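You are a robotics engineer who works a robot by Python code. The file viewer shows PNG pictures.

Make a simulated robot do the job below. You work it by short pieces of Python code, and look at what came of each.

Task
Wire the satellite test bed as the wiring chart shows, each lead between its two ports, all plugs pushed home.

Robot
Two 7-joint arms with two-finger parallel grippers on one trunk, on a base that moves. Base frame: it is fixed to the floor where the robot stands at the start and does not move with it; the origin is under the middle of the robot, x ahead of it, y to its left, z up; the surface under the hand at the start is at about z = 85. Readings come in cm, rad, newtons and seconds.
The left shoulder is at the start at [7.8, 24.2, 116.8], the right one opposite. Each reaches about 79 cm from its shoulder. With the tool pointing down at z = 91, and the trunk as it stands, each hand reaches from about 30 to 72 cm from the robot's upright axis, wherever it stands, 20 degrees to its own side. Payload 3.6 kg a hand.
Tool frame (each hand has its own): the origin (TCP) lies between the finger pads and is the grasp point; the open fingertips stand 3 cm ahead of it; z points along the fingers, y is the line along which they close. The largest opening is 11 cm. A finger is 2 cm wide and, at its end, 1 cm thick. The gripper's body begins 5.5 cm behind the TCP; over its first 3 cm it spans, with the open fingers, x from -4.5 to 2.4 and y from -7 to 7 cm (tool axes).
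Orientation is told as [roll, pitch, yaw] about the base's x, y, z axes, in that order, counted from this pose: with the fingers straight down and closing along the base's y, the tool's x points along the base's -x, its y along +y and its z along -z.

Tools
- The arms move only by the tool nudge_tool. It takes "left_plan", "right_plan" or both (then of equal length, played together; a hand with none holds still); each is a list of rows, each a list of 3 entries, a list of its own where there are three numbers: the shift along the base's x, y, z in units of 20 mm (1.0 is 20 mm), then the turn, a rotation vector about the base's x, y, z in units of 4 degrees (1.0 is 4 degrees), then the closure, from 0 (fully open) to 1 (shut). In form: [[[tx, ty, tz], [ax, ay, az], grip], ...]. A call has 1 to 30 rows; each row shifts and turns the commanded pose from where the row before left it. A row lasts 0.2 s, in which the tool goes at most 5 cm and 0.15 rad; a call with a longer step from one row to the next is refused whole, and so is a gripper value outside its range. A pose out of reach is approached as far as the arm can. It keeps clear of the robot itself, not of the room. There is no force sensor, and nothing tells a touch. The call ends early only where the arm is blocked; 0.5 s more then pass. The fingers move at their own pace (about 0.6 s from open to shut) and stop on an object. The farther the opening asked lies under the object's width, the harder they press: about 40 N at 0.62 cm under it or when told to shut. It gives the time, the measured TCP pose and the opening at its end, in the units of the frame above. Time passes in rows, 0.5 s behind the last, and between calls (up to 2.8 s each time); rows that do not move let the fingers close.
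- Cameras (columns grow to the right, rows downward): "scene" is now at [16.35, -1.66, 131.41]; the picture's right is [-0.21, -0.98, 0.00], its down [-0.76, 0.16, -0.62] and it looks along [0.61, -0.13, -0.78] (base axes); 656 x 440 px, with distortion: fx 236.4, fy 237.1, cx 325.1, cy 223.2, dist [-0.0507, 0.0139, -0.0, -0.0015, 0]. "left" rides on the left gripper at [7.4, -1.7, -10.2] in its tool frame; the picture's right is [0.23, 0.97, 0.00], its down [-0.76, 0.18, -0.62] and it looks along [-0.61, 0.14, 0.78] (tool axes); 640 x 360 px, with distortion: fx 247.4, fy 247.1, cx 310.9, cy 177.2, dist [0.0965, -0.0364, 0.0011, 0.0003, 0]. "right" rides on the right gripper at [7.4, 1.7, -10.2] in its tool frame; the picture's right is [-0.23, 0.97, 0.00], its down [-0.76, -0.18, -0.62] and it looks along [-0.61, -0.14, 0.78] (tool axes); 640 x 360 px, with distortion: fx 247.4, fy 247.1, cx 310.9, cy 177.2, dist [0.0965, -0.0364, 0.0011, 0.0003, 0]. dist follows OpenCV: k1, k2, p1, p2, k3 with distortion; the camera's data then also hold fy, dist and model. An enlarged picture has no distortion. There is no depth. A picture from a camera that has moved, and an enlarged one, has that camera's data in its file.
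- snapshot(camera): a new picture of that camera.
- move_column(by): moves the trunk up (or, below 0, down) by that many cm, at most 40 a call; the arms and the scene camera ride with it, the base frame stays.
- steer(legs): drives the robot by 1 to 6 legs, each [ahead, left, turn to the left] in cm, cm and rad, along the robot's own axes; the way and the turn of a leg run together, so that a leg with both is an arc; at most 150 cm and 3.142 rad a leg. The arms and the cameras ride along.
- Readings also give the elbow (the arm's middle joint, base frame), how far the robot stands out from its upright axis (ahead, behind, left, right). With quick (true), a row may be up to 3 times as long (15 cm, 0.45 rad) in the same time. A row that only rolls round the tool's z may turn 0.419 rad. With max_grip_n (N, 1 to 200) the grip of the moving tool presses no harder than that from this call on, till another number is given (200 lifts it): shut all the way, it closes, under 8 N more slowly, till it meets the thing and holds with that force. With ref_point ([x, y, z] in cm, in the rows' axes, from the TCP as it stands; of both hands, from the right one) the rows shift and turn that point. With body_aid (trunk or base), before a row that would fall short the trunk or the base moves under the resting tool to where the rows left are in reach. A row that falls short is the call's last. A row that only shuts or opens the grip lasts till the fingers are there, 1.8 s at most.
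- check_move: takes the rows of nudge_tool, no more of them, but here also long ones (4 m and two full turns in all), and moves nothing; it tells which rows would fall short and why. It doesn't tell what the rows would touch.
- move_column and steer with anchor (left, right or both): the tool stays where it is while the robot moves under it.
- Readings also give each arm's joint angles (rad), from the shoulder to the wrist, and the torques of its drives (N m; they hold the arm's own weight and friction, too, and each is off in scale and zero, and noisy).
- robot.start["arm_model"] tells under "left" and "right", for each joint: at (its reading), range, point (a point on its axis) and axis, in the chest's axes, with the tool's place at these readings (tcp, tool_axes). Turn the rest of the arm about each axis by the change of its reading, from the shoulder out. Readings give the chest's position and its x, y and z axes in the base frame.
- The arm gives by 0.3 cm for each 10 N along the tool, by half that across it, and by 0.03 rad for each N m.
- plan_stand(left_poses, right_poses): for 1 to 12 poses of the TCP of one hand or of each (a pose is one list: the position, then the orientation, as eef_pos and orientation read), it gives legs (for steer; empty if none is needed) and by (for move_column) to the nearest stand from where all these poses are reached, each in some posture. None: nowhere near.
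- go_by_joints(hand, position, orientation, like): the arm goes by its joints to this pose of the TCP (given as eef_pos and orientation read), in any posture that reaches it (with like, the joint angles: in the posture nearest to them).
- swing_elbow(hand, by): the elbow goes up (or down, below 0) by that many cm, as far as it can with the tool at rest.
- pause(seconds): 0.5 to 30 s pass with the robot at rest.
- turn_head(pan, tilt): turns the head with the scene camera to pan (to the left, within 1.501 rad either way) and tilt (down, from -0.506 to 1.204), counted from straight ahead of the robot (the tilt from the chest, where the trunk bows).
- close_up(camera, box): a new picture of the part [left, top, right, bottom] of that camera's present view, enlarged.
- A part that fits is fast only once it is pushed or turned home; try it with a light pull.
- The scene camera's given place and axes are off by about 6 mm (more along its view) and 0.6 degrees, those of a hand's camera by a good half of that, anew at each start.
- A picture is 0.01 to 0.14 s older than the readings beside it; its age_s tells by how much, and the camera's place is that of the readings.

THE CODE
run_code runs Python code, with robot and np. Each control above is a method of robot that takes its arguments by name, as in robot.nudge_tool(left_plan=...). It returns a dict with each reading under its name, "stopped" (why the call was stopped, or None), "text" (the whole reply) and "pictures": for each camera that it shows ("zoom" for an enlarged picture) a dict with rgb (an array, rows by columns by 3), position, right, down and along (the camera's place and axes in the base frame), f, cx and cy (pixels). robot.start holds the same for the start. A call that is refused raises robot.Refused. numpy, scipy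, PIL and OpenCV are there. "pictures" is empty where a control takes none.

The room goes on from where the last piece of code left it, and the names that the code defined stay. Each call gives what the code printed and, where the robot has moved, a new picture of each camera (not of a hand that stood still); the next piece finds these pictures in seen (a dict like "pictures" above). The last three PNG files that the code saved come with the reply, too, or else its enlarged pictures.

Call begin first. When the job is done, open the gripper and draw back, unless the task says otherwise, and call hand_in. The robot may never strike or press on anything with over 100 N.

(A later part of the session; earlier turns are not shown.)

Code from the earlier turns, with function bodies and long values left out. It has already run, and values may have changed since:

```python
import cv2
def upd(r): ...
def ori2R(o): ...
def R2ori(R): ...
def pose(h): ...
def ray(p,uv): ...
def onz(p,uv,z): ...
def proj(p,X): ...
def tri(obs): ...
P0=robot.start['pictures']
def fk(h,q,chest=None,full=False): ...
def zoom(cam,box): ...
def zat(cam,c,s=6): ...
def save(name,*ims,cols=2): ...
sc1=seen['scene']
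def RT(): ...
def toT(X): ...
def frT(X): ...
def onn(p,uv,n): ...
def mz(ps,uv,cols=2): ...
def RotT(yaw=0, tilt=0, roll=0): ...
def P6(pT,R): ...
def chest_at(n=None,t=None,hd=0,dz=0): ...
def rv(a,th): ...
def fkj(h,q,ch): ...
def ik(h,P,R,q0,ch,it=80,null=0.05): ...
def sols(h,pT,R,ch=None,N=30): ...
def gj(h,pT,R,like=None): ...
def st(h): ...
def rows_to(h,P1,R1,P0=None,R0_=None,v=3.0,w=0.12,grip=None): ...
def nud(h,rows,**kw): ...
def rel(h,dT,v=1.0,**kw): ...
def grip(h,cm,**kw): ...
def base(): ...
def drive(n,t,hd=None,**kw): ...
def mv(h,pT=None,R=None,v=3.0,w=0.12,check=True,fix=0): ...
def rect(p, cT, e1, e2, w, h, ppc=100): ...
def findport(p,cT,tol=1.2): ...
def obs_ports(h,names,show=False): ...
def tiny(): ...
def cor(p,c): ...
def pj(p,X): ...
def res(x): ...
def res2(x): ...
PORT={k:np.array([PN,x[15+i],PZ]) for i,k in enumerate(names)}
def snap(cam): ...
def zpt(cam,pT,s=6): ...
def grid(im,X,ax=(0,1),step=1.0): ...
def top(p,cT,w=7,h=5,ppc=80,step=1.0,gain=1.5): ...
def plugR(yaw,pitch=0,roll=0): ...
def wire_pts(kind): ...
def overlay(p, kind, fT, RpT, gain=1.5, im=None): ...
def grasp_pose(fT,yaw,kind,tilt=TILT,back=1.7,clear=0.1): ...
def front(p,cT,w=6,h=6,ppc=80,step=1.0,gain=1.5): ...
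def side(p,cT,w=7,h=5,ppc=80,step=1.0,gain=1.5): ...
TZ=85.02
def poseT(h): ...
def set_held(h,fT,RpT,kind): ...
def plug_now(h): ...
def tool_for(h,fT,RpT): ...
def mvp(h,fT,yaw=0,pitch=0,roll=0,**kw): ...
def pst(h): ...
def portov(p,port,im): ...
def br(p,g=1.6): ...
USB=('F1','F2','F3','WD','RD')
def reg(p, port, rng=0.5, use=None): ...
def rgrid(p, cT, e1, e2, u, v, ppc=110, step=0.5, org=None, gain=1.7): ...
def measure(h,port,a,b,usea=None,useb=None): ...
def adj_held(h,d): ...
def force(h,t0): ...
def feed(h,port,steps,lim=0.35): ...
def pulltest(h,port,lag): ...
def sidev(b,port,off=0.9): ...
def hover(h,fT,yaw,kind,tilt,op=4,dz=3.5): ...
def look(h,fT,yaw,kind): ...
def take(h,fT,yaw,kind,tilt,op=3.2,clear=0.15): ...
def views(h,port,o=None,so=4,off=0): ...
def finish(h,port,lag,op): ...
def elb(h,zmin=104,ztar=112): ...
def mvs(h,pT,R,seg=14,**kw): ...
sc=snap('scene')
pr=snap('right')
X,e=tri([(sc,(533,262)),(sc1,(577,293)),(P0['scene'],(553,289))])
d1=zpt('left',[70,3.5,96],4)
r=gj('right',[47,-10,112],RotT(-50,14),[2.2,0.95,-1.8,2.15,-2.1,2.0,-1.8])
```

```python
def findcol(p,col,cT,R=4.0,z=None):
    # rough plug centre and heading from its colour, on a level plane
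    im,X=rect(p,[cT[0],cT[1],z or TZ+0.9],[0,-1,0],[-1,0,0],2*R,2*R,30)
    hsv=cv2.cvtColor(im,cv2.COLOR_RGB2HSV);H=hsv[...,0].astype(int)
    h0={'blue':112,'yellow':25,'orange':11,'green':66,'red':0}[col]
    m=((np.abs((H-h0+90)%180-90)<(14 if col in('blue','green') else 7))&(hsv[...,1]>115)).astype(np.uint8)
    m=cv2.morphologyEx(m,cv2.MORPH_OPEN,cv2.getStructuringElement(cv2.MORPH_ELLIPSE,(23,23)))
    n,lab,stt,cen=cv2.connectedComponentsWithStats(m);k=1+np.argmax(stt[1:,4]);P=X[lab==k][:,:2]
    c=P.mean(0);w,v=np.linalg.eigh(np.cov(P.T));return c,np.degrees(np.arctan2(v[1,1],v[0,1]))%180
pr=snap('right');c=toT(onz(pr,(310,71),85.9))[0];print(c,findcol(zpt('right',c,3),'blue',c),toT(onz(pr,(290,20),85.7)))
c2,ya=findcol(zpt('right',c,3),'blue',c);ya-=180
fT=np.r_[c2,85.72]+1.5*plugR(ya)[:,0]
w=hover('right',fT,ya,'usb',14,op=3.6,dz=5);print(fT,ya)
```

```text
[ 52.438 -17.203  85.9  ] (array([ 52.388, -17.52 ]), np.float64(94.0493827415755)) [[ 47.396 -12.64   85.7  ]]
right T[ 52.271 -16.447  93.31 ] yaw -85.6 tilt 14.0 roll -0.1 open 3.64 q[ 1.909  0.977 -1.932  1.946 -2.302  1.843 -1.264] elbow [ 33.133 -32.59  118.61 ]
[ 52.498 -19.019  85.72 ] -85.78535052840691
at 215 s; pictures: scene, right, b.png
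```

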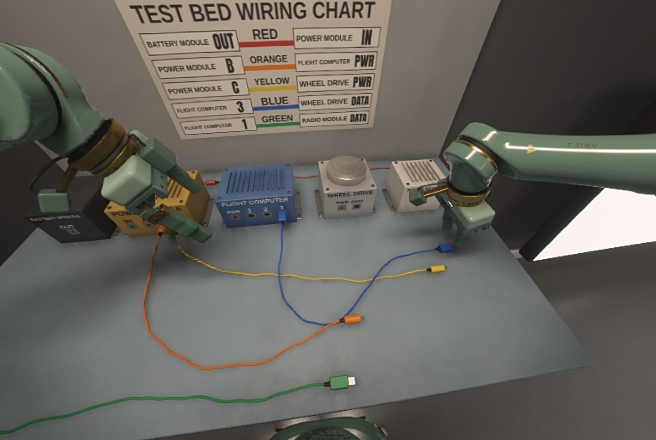

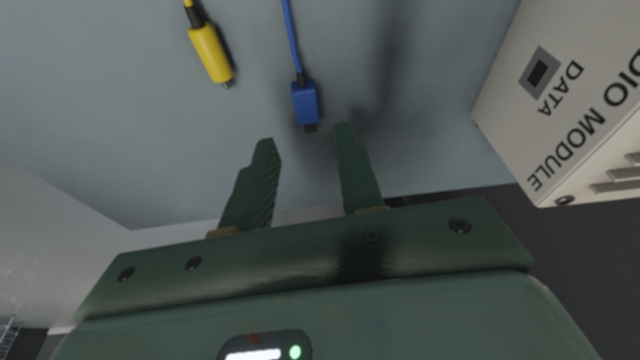

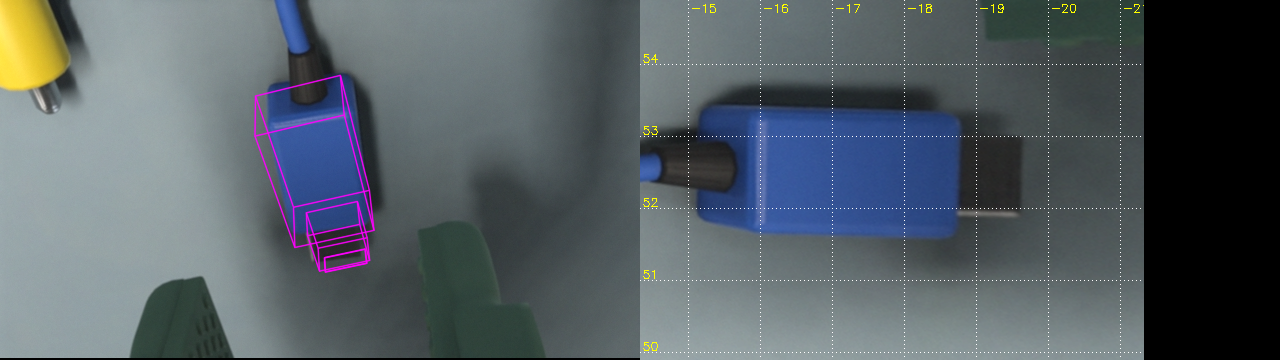

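```python
take('right',[52.45,-18.77,85.72],-92,'usb',14,op=3.4)
rel('right',[0,0,7],v=1.5)
mvp('right',[54,-8,94],-50,v=2)
mvp('right',[57,1,92.5],0,v=2)
mvp('right',PORT['WD']+[-5,0,1],0,v=1.5)
mvp('right',PORT['WD']+[-2.2,0,0.15],0,v=1.0)
print(st('right'))
mvs('left',[55,26,100],RotT(-90,30))
mvs('left',[56,21,94.5],RotT(-90,30));print(st('left'))
a,b=views('right','WD',off=1.5);a2,b2=measure('right','WD',a,b,usea=['WP'],useb=['WD','WP'])
```

```text
right T[ 52.49  -16.217  88.35 ] yaw -92.1 tilt 13.9 roll -0.1 open 3.45 q[ 1.773  0.939 -1.923  1.878 -2.33   1.756 -1.105] elbow [ 33.907 -31.948 115.98 ] [ 52.538 -16.246  88.323]
plug face [ 52.357 -18.766  85.72 ] yaw -92.2 pitch -0.0 roll 0.0 open 1.67 [-1.856 -0.     3.149]
right T[60.483  1.724 91.76 ] yaw 0.2 tilt 14.3 roll 0.5 open 1.67 q[ 1.847  0.546 -1.909  1.719 -2.157  1.393 -2.316] elbow [ 41.629 -22.256 118.3  ]
left T[56.035 21.019 94.61 ] yaw -90.0 tilt 30.1 roll 0.0 open 10.99 q[ 1.435  0.593 -1.328  1.738  1.983 -1.431 -0.084] elbow [ 40.543  55.207 108.45 ]
shifts [ 0.043 -0.106  0.078] [ 0.014 -0.001  0.016]
model: face rel. port [-2.136 -0.103  0.289] plug face [63.185  1.558 89.138] yaw 0.2 pitch 0.4 roll 0.5 open 1.67
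at 230 s; pictures: scene, right, left, a.png
```

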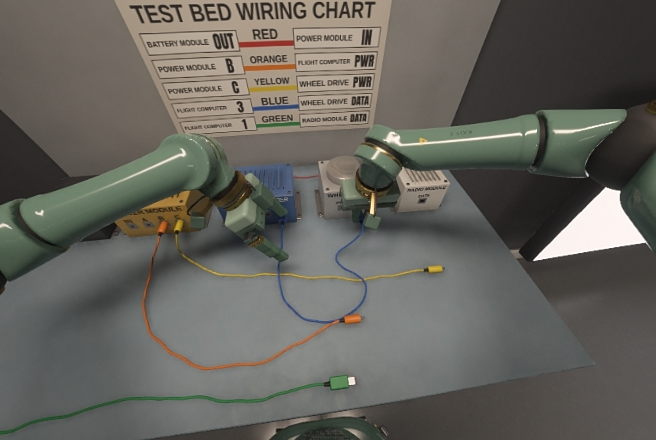

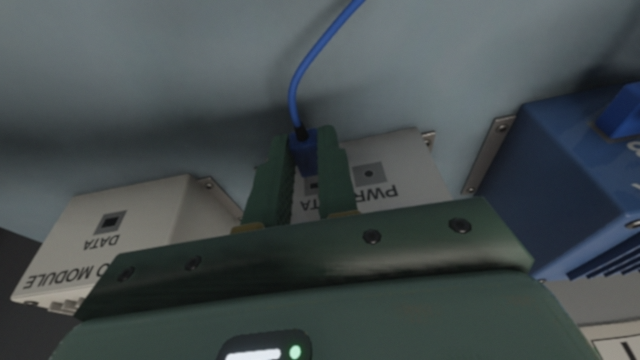

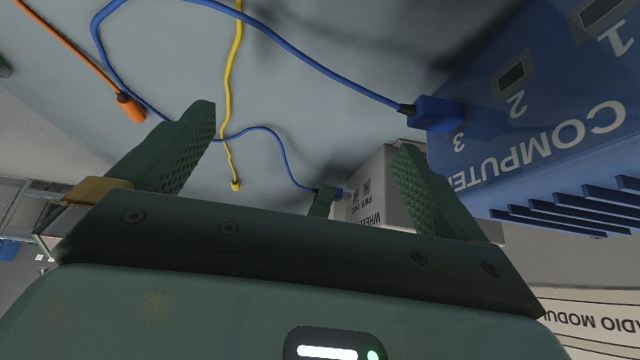

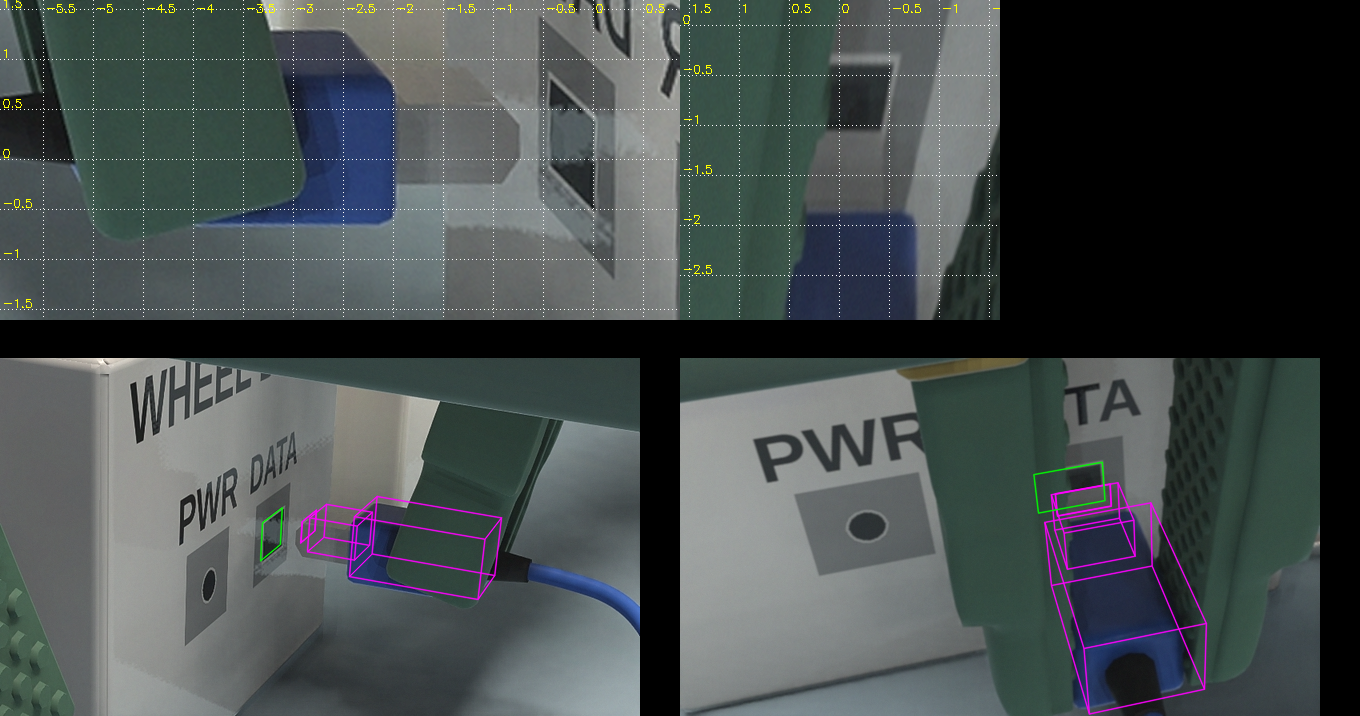

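```python
adj_held('right',[0.1,0,-0.1])
rel('right',[0.45,-0.07,-0.19],v=0.3)
def check_usb(h,port,useb):
    o='left' if h=='right' else 'right';upd(robot.pause(seconds=0.5));c=PORT[port]
    a=zpt(h,c+[-0.5,-0.4,0.4],6);b=reg(zpt(o,c+[-0.8,0,0],6),port,use=useb);print(b['shift'],plug_now(h)[0]-c)
    save('a.png',rgrid(b,c+[0,0.6,0],[1,0,0],[0,0,-1],(-2.4,0.6),(-1.1,1.1),ppc=180,step=0.2,org=c,gain=1.9),rgrid(a,c+[0,0,0.43],[0,-1,0],[-1,0,0],(-0.6,1.4),(-0.5,1.7),ppc=180,step=0.2,org=c,gain=2.2))
check_usb('right','WD',['WD','WP'])
```

```text
[ 0.008 -0.002  0.012] [-1.544 -0.022  0.006]
at 231 s; pictures: scene, right, a.png
```

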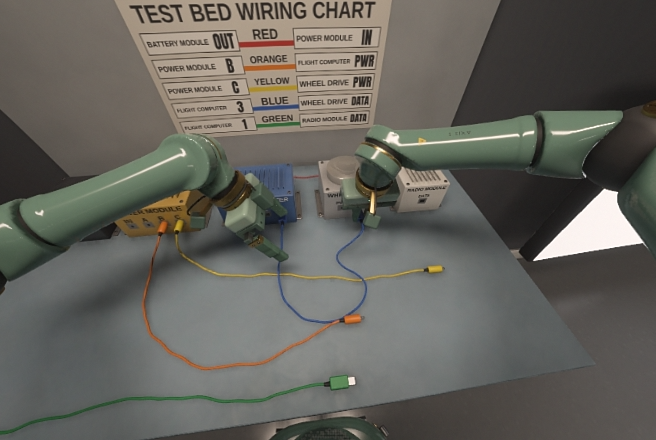

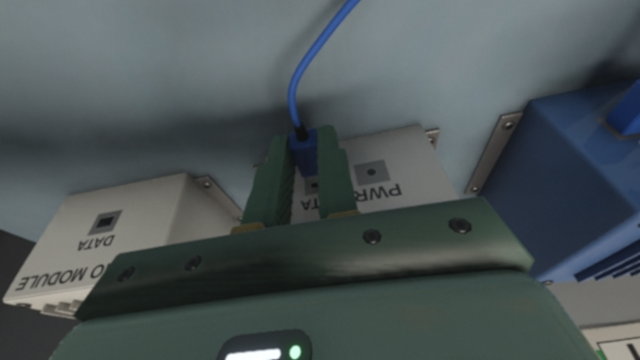

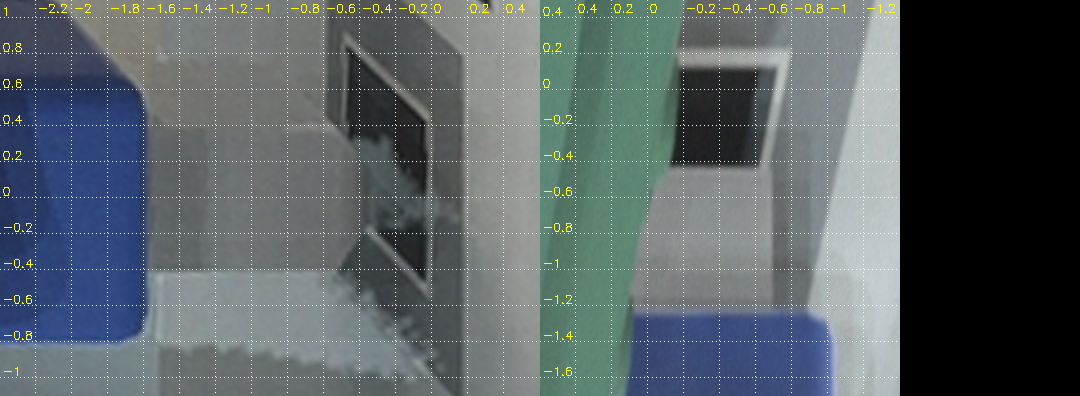

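```python
feed('right','WD',[0.3,0.3,0.25,0.25,0.2,0.2,0.2,0.2,0.2],lim=0.5)
def home_view(h,port,useb):
    o='left' if h=='right' else 'right';c=PORT[port]
    b=reg(zpt(o,c+[-0.8,0,0],6),port,use=useb)
    save('a.png',rgrid(b,c+[0,0.9 if port in USB else 0,0],[1,0,0],[0,0,-1],(-3.8,1),(-1.4,1.4),ppc=125,step=0.5,org=c,gain=1.9),br(b)[::-1,::-1])
home_view('right','WD',['WP'])
```

```text
cmd 0.30 face [-1.339 -0.046 -0.094] lag 0.10 ypr 0.2 0.3 0.4 F [ 1.  1. -1.] open 1.67
cmd 0.60 face [-1.128 -0.036  0.006] lag 0.18 ypr 0.2 0.3 0.4 F [3. 1. 0.] open 1.67
cmd 0.85 face [-0.869 -0.068 -0.03 ] lag 0.18 ypr 0.3 0.0 0.4 F [4. 1. 0.] open 1.67
cmd 1.10 face [-0.705 -0.105 -0.077] lag 0.26 ypr 0.1 0.3 0.3 F [ 4.  1. -1.] open 1.67
cmd 1.30 face [-0.673 -0.106 -0.07 ] lag 0.43 ypr 0.2 0.0 0.3 F [5. 1. 2.] open 1.67
cmd 1.50 face [-0.532  0.025 -0.018] lag 0.49 ypr 0.1 -0.2 0.3 F [8. 1. 1.] open 1.67
cmd 1.70 face [-0.4   -0.121  0.044] lag 0.56 ypr 0.2 -0.3 0.4 F [10.  2.  1.] open 1.67
at 236 s; pictures: scene, right, a.png
```

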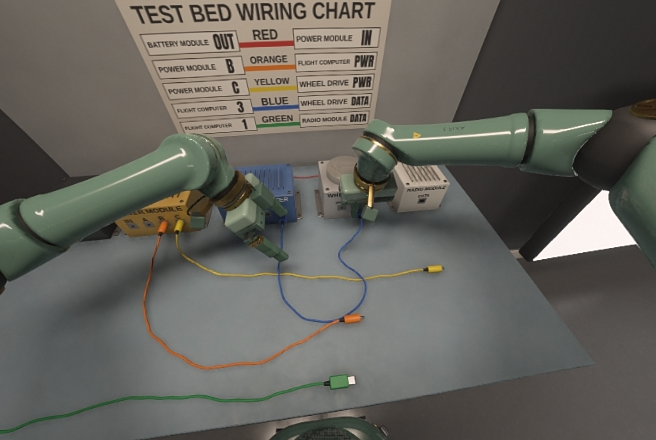

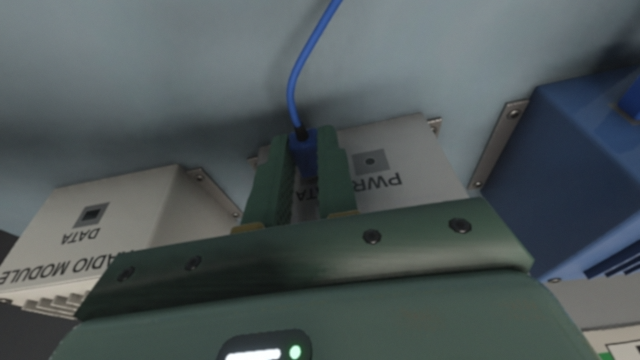

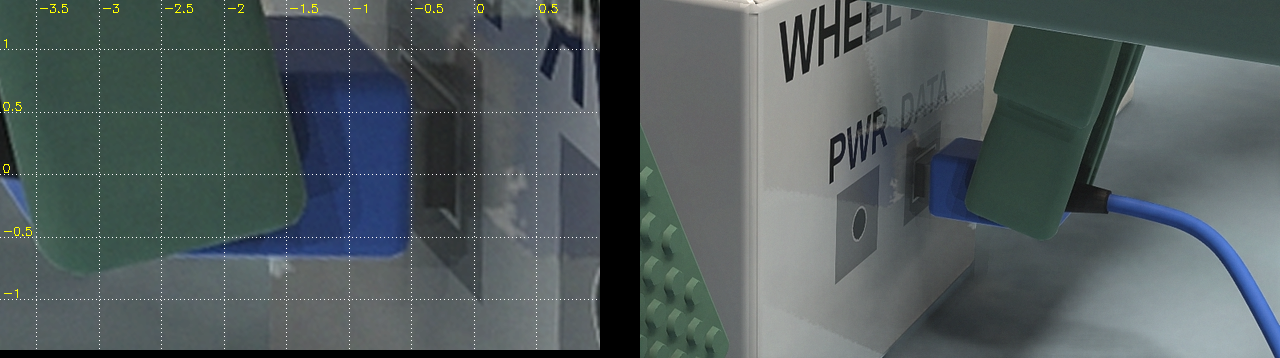

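```python
feed('right','WD',[0.15,0.15,0.15,0.15],lim=0.3)
home_view('right','WD',['WP'])
```

```text
cmd 0.15 face [-0.153 -0.066 -0.086] lag -0.10 ypr 0.2 -0.3 0.4 F [-4. -3.  3.] open 1.67
cmd 0.30 face [ 0.073 -0.049  0.049] lag -0.17 ypr 0.3 -0.2 0.4 F [-4. -2.  2.] open 1.67
cmd 0.45 face [ 0.077 -0.05   0.054] lag -0.03 ypr 0.2 -0.3 0.4 F [ 1. -0.  0.] open 1.67
cmd 0.60 face [ 0.075 -0.04   0.044] lag 0.13 ypr 0.2 -0.6 0.4 F [ 3. -1.  1.] open 1.67
at 238 s; pictures: scene, right, a.png
```

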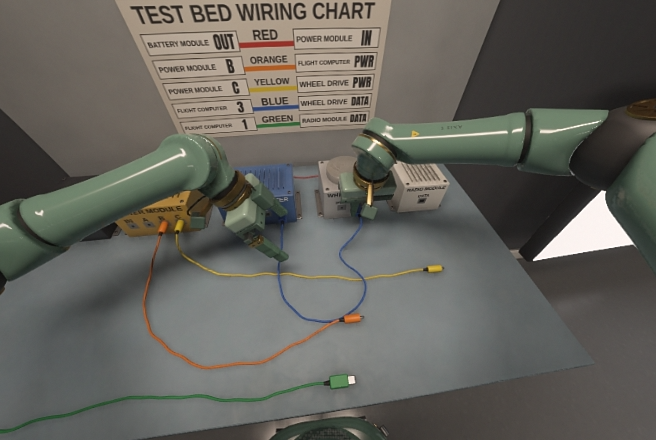

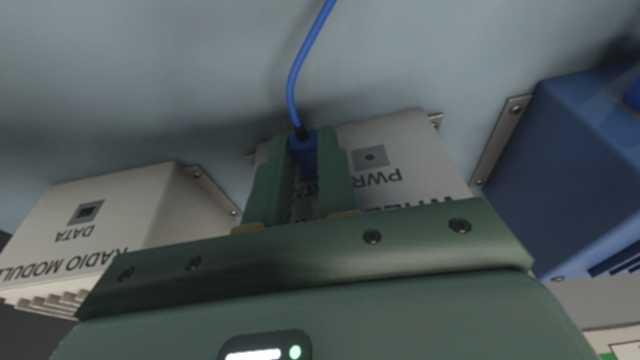

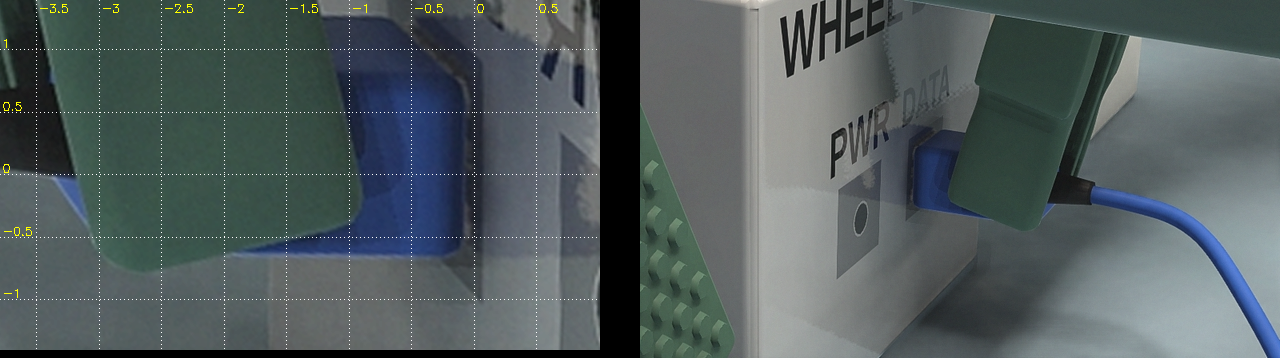

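```python
finish('right','WD',0.58,2.5)
mv('right',[56,-2,101],RotT(-10,14))
def locate(h,col,cT,approx,kind):
    c2,ya=findcol(zpt(h,[cT[0],cT[1],85.8],2.5),col,cT)
    ya=ya+180*np.round((approx-ya)/180)
    return np.r_[c2,85.73]+1.5*plugR(ya)[:,0],ya
mvs('right',[47.5,-11,99],RotT(-95,12))
fT,ya=locate('right','yellow',[47.4,-12.6],-95,'bar');print(fT,ya)
w=hover('right',fT,ya,'bar',13,op=3.4,dz=5)
```

```text
0.15 [ 0.082 -0.037  0.051] [ 1. -2.  1.]
-0.73 [ 0.083 -0.033  0.043] [-10.  -1.  -1.]
-0.15 [ 0.076 -0.037  0.035] [-13.  -2.   2.]
0.50 [ 0.079 -0.053  0.037] [-3. -0. -0.]
-0.33 [ 0.081 -0.055  0.047] [-8. -3.  2.]
[ 47.477 -13.938  85.73 ] -93.35254162388495
right T[ 47.492 -11.51   93.3  ] yaw -93.4 tilt 13.4 roll -0.3 open 3.39 q[ 1.855  0.93  -1.887  2.114 -2.311  1.906 -0.946] elbow [ 34.23  -31.892 118.39 ]
at 252 s; pictures: scene, right, a.png, b.png
```

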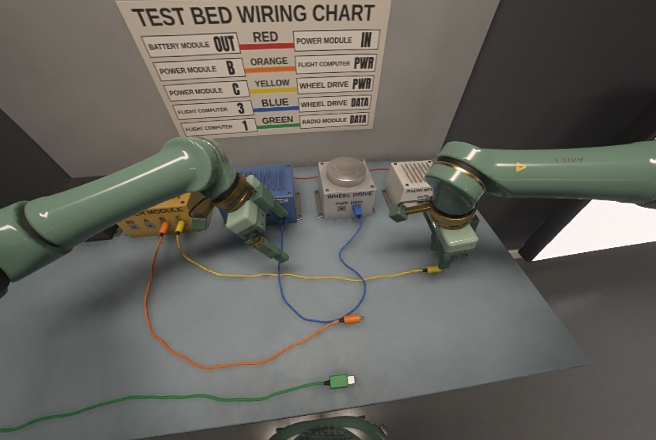

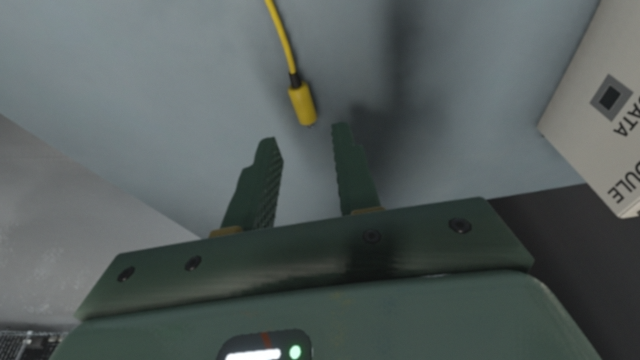

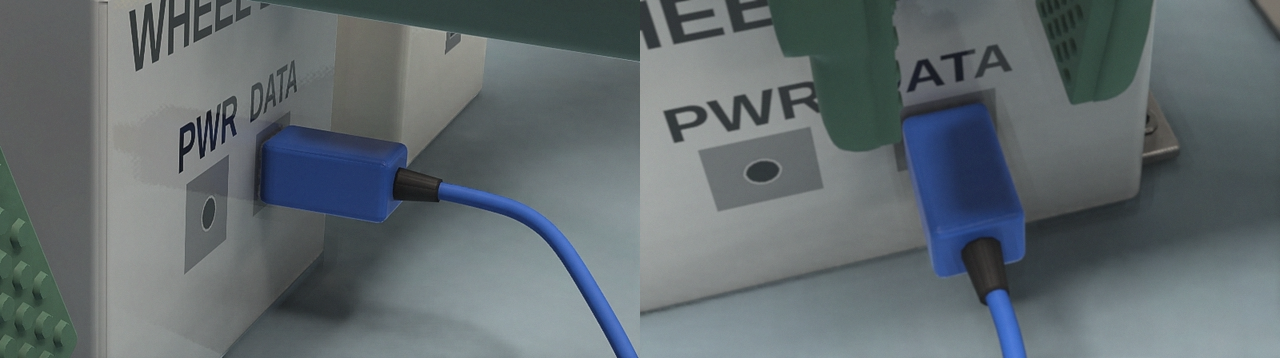

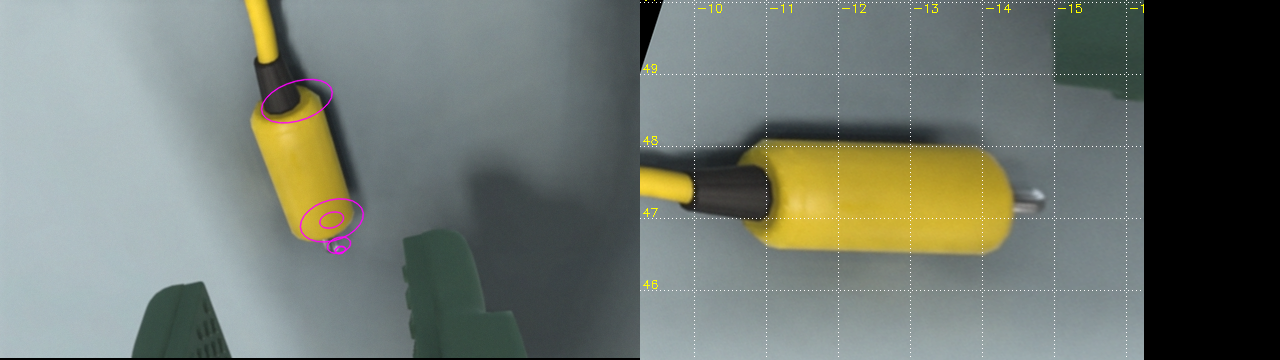

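```python
take('right',[47.23,-13.96,85.74],-92,'bar',13,op=3.2,clear=0.12)
rel('right',[0,0,7],v=1.5)
mv('left',[56,25,94.5],RotT(-90,30))
mvp('right',[51,-3,94],-55,v=2)
mvp('right',[55,5.6,93],-10,v=2)
print(st('right'))
```

```text
right T[ 47.325 -11.525  88.44 ] yaw -92.0 tilt 13.2 roll 0.2 open 3.17 q[ 1.737  0.916 -1.916  2.086 -2.384  1.796 -0.892] elbow [ 34.423 -31.597 115.68 ] [ 47.316 -11.487  88.288]
plug face [ 47.191 -13.959  85.74 ] yaw -92.0 pitch -0.0 roll 0.0 open 1.34 [-1.772  0.     3.139]
right T[52.522  6.146 95.87 ] yaw -10.0 tilt 13.1 roll 0.3 open 1.34 q[ 1.932  0.487 -1.874  1.979 -2.194  1.578 -1.927] elbow [ 42.13  -20.419 121.4  ]
at 261 s; pictures: scene, right, left
```

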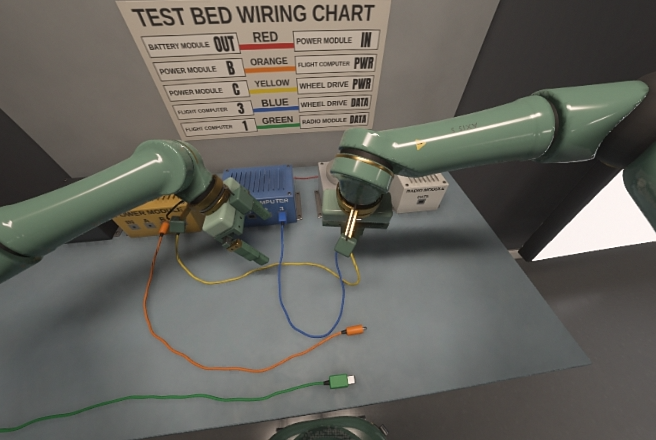

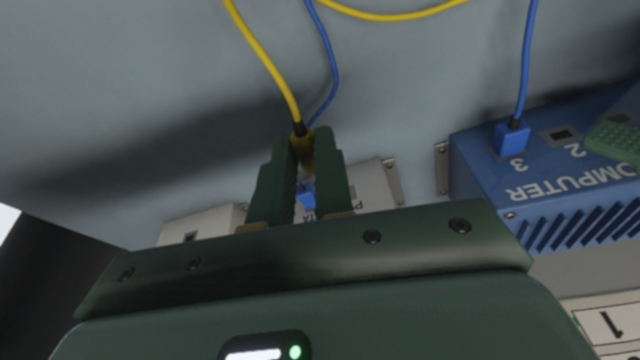

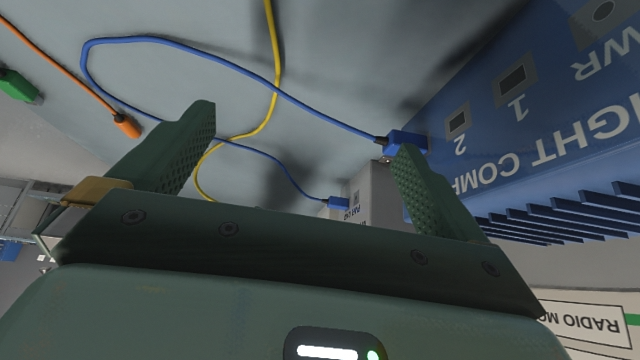

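```python
mvp('right',PORT['WP']+[-3.5,0.3,3],0,v=1.5)
mvp('right',PORT['WP']+[-2.2,0.1,0.6],0,v=1.0)
mvp('right',PORT['WP']+[-1.8,0,0.15],0,v=0.5)
a,b=views('right','WP',off=0);a2,b2=measure('right','WP',a,b,usea=['WP'],useb=['WP'])
```

```text
shifts [0.076 0.027 0.09 ] [0.104 0.02  0.047]
model: face rel. port [-1.797  0.102  0.108] plug face [63.524  5.533 88.957] yaw -0.2 pitch -0.1 roll -0.1 open 1.34
at 265 s; pictures: scene, right, a.png
```

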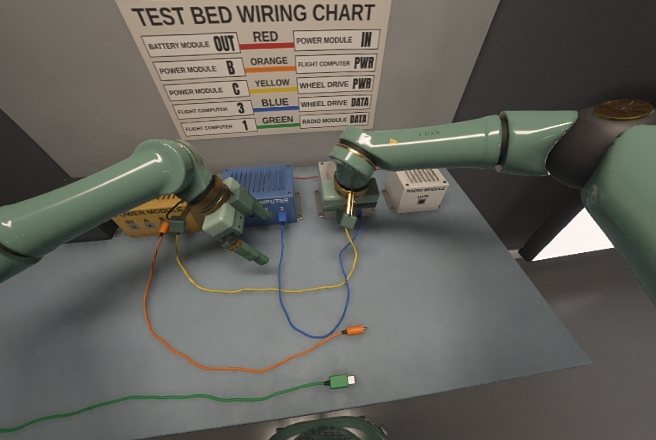

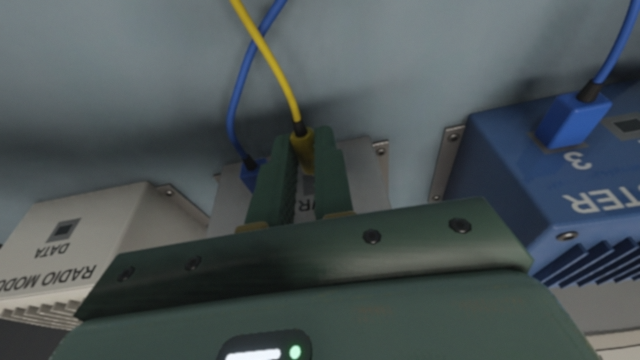

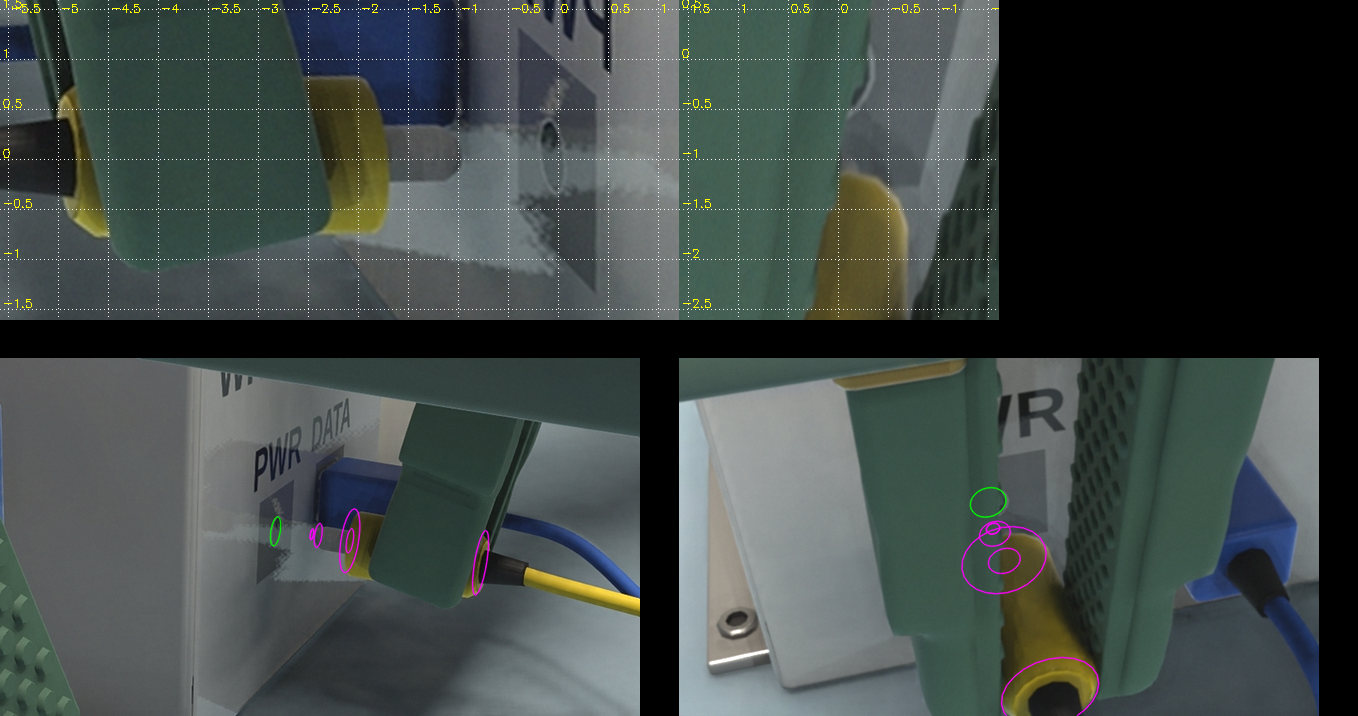

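```python
adj_held('right',[-0.07,0,-0.05])
rel('right',[0.7,-0.04,-0.04],v=0.3)
feed('right','WP',[0.25,0.25,0.2,0.2,0.2,0.2,0.2,0.2],lim=0.58)
home_view('right','WP',['WP'])
```

```text
cmd 0.25 face [-0.849  0.024 -0.084] lag 0.01 ypr 0.3 -0.1 -0.2 F [ 0. -0.  0.] open 1.34
cmd 0.50 face [-0.767  0.081 -0.097] lag 0.18 ypr 0.3 -0.2 -0.2 F [ 1. -0.  1.] open 1.34
cmd 0.70 face [-0.541 -0.048 -0.066] lag 0.15 ypr 0.2 -0.4 -0.2 F [2. 0. 3.] open 1.34
cmd 0.90 face [-0.389  0.115 -0.113] lag 0.20 ypr 0.2 -0.6 -0.2 F [ 5. -0.  3.] open 1.34
cmd 1.10 face [-0.366 -0.014 -0.06 ] lag 0.38 ypr 0.3 -0.7 -0.2 F [ 7. -1.  3.] open 1.34
cmd 1.30 face [-0.34  -0.025 -0.05 ] lag 0.55 ypr 0.3 -0.7 -0.2 F [ 8. -0.  3.] open 1.34
cmd 1.50 face [-0.239  0.046 -0.114] lag 0.65 ypr 0.1 -1.1 -0.3 F [ 7. -1.  5.] open 1.34
at 271 s; pictures: scene, right, a.png
```

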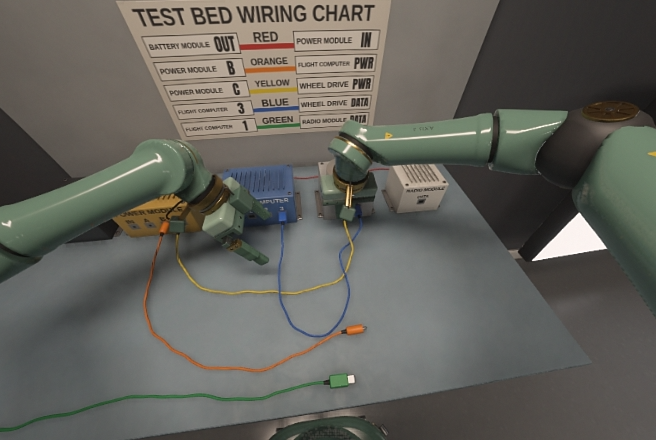

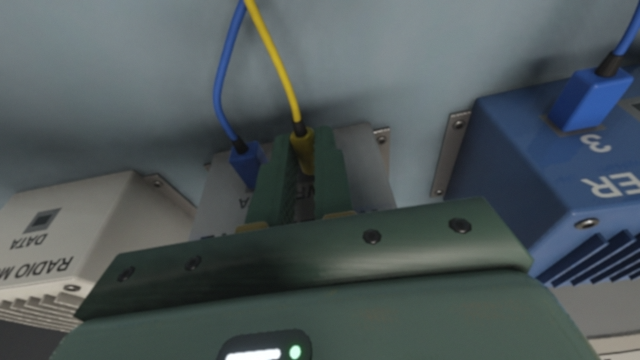

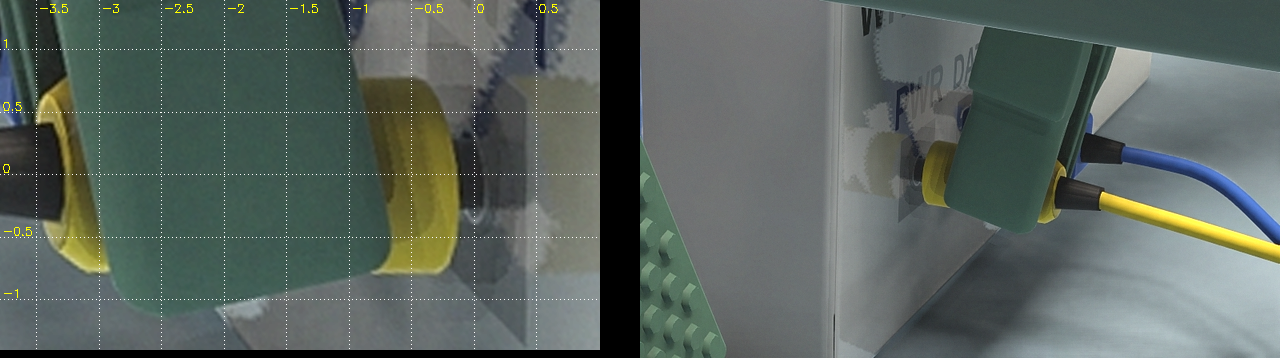

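```python
feed('right','WP',[0.12,0.12,0.12,0.12],lim=0.3)
home_view('right','WP',['WP'])
```

```text
cmd 0.12 face [ 0.143 -0.001  0.002] lag -0.26 ypr 0.4 -0.7 -0.1 F [-0.  0. -2.] open 1.34
cmd 0.24 face [0.216 0.007 0.132] lag -0.21 ypr 0.4 -0.7 -0.1 F [ 1.  0. -2.] open 1.34
cmd 0.36 face [ 0.211 -0.007  0.125] lag -0.09 ypr 0.3 -0.9 -0.1 F [ 2.  0. -1.] open 1.34
cmd 0.48 face [ 0.22  -0.003  0.135] lag 0.02 ypr 0.3 -0.9 -0.1 F [ 4. -0. -1.] open 1.34
at 273 s; pictures: scene, right, a.png
```

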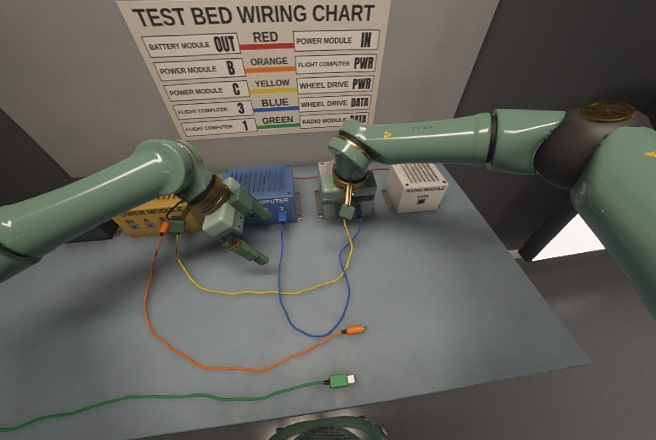

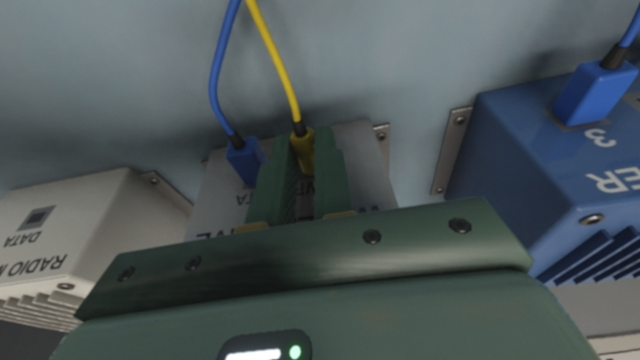

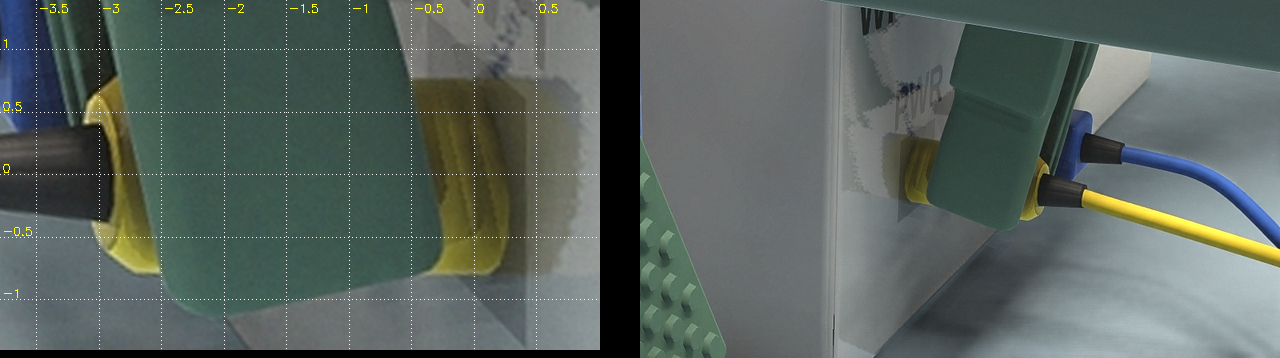

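```python
finish('right','WP',0.62,2.0)
mv('right',[56,5,102],RotT(-10,14))
mvs('left',[54,32,104],RotT(-85,28))
mvs('left',[54,50,104],RotT(-85,28))
drive(2,30,0)
sc=snap('scene');print(st('right'));print(st('left'))
mvs('right',[36,9,100],RotT(-85,12))
fT,ya=locate('right','orange',[35.5,8],-90,'bar');print(fT,ya)
w=hover('right',fT,ya,'bar',12,op=3.4,dz=5)
```

```text
0.15 [ 0.213 -0.007  0.131] [ 3. -1.  1.]
-0.77 [ 0.216 -0.006  0.129] [-12.  -2.   1.]
-0.15 [ 0.211 -0.002  0.126] [-13.  -1.   0.]
0.50 [ 0.215 -0.001  0.129] [-6.  1. -1.]
-0.33 [ 0.217 -0.013  0.122] [-11.  -1.   1.]
base [ 1.968 29.824 -0.519] None
right T[ 52.29   18.684 101.9  ] yaw -10.1 tilt 13.5 roll 0.1 open 2.03 q[ 2.051  0.501 -1.834  1.857 -2.068  1.641 -2.121] elbow [ 37.031  -7.055 124.97 ]
left T[ 49.884  63.769 104.06 ] yaw -84.6 tilt 27.6 roll -0.1 open 10.99 q[ 1.527  1.253 -1.18   1.726  2.512 -1.819 -0.414] elbow [ 22.515  82.716 115.34 ]
[36.97   6.099 85.73 ] -88.38499761767876
right T[36.627  8.461 93.17 ] yaw -88.4 tilt 12.0 roll -0.3 open 3.48 q[ 1.843  0.819 -1.881  2.365 -2.307  1.904 -0.672] elbow [ 32.724 -15.347 118.52 ]
at 292 s; pictures: scene, right, left, a.png, b.png
```

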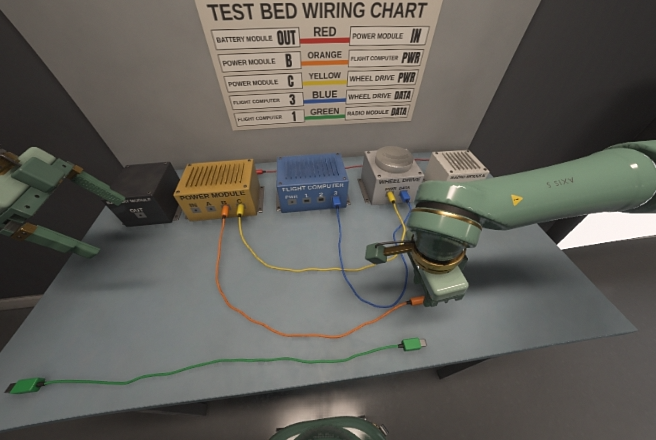

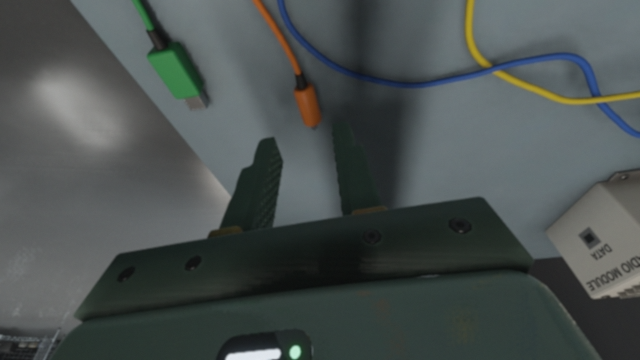

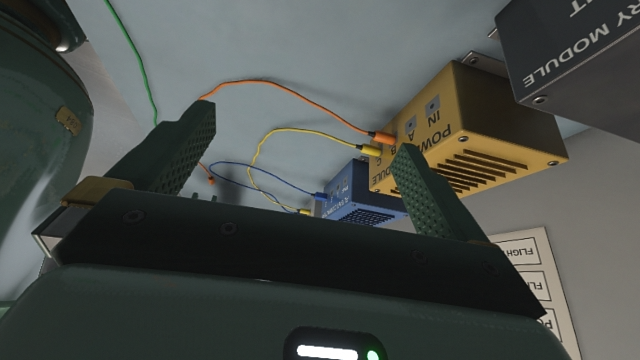

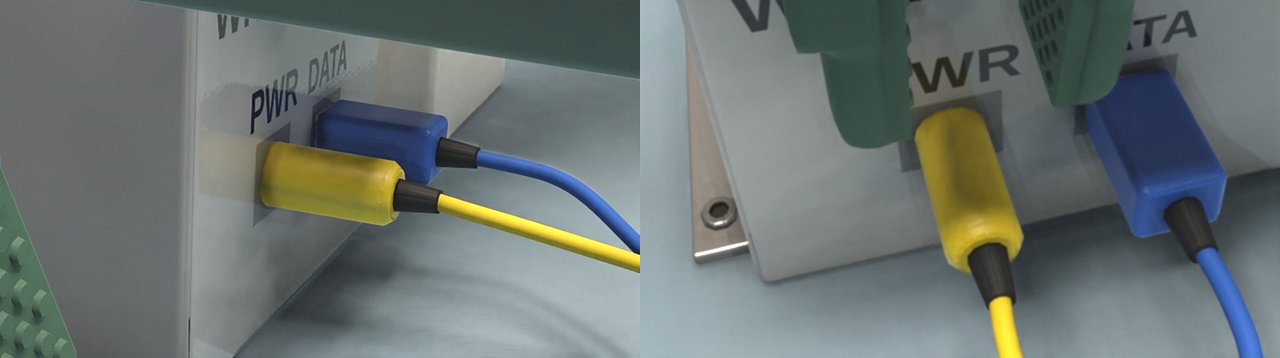

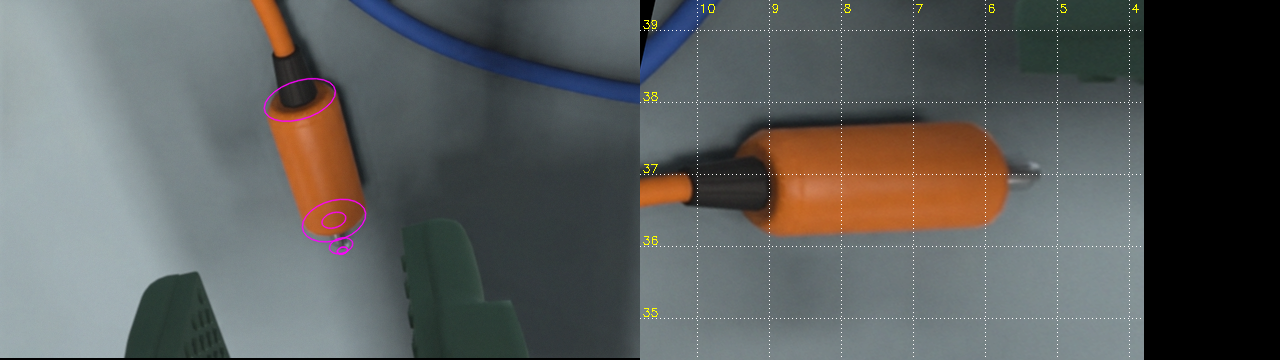

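```python
take('right',[36.98,6.15,85.74],-87.5,'bar',12,op=2.6,clear=0.12)
rel('right',[0,0,9],v=1.5)
mvp('right',[46,16,96],-60,v=2)
mvp('right',[54,27,95],-20,v=2)
mvp('right',PORT['FP']+[-6,0,3],0,v=1.5)
mvp('right',PORT['FP']+[-1.8,0,0.15],0,v=1.0)
print(st('right'))
mvs('left',[56,51,94.5],RotT(-90,30));print(st('left'))
a,b=views('right','FP',off=-1);a2,b2=measure('right','FP',a,b,usea=['FP'],useb=['FP'])
```

```text
right T[37.015  8.674 88.41 ] yaw -87.9 tilt 12.1 roll 0.4 open 2.65 q[ 1.733  0.789 -1.948  2.313 -2.424  1.822 -0.623] elbow [ 33.556 -14.898 115.74 ] [36.874  8.571 88.282]
plug face [37.076  6.154 85.741] yaw -87.9 pitch -0.0 roll 0.0 open 1.34 [-1.931 -0.     3.126]
right T[61.094 31.511 91.74 ] yaw -0.1 tilt 12.4 roll 0.2 open 1.34 q[ 1.763 -0.007 -1.869  1.087 -2.016  1.445 -2.435] elbow [ 40.933   8.345 116.67 ]
left T[55.874 51.051 94.63 ] yaw -90.1 tilt 30.1 roll 0.2 open 10.99 q[ 1.363  0.867 -1.21   1.564  2.222 -1.576 -0.494] elbow [ 31.22   75.822 109.63 ]
shifts [0.044 0.054 0.044] [-0.078 -0.037  0.028]
model: face rel. port [-1.67  -0.076  0.286] plug face [63.651 31.601 89.136] yaw -0.1 pitch 0.1 roll -0.2 open 1.34
at 306 s; pictures: scene, right, left, a.png
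```

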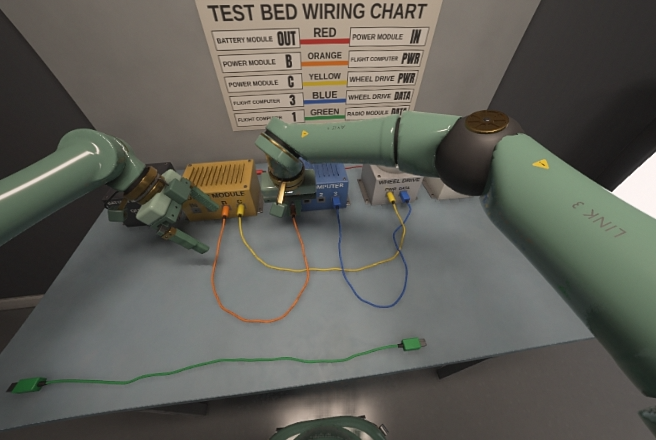

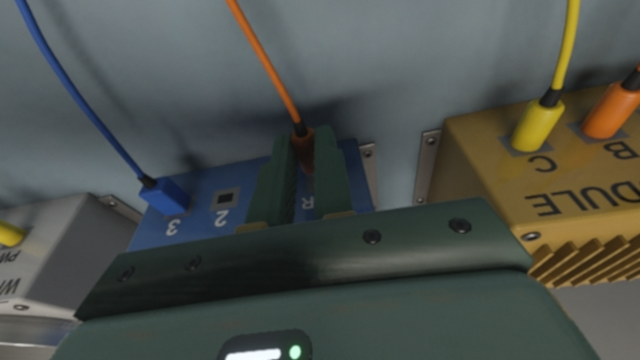

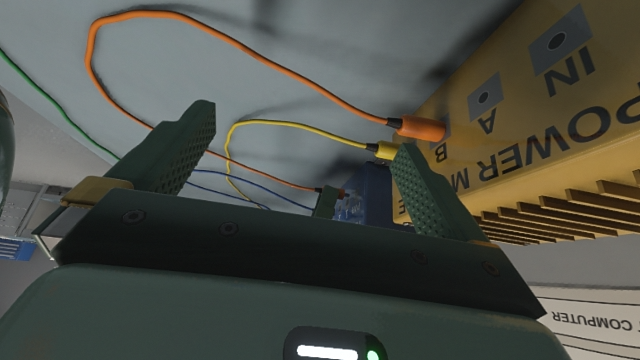

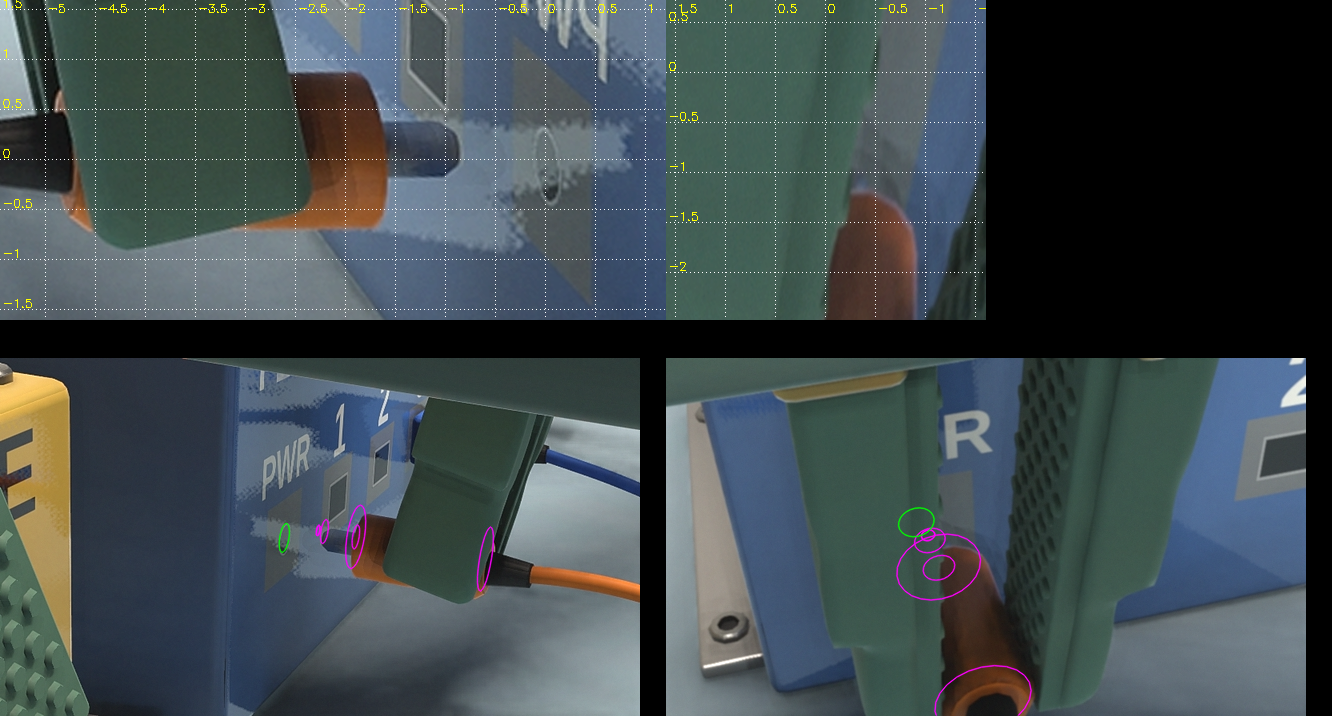

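```python
adj_held('right',[-0.08,0,-0.16])
rel('right',[0.5,0.18,-0.12],v=0.3)
a,b=views('right','FP',off=-1);a2,b2=measure('right','FP',a,b,usea=['FP'],useb=['FP','F1'])
```

```text
shifts [ 0.138 -0.343  0.235] [-0.098 -0.03  -0.012]
model: face rel. port [-1.307  0.084 -0.034] plug face [64.013 31.761 88.816] yaw -0.1 pitch 0.1 roll -0.2 open 1.34
at 308 s; pictures: scene, right, a.png
```

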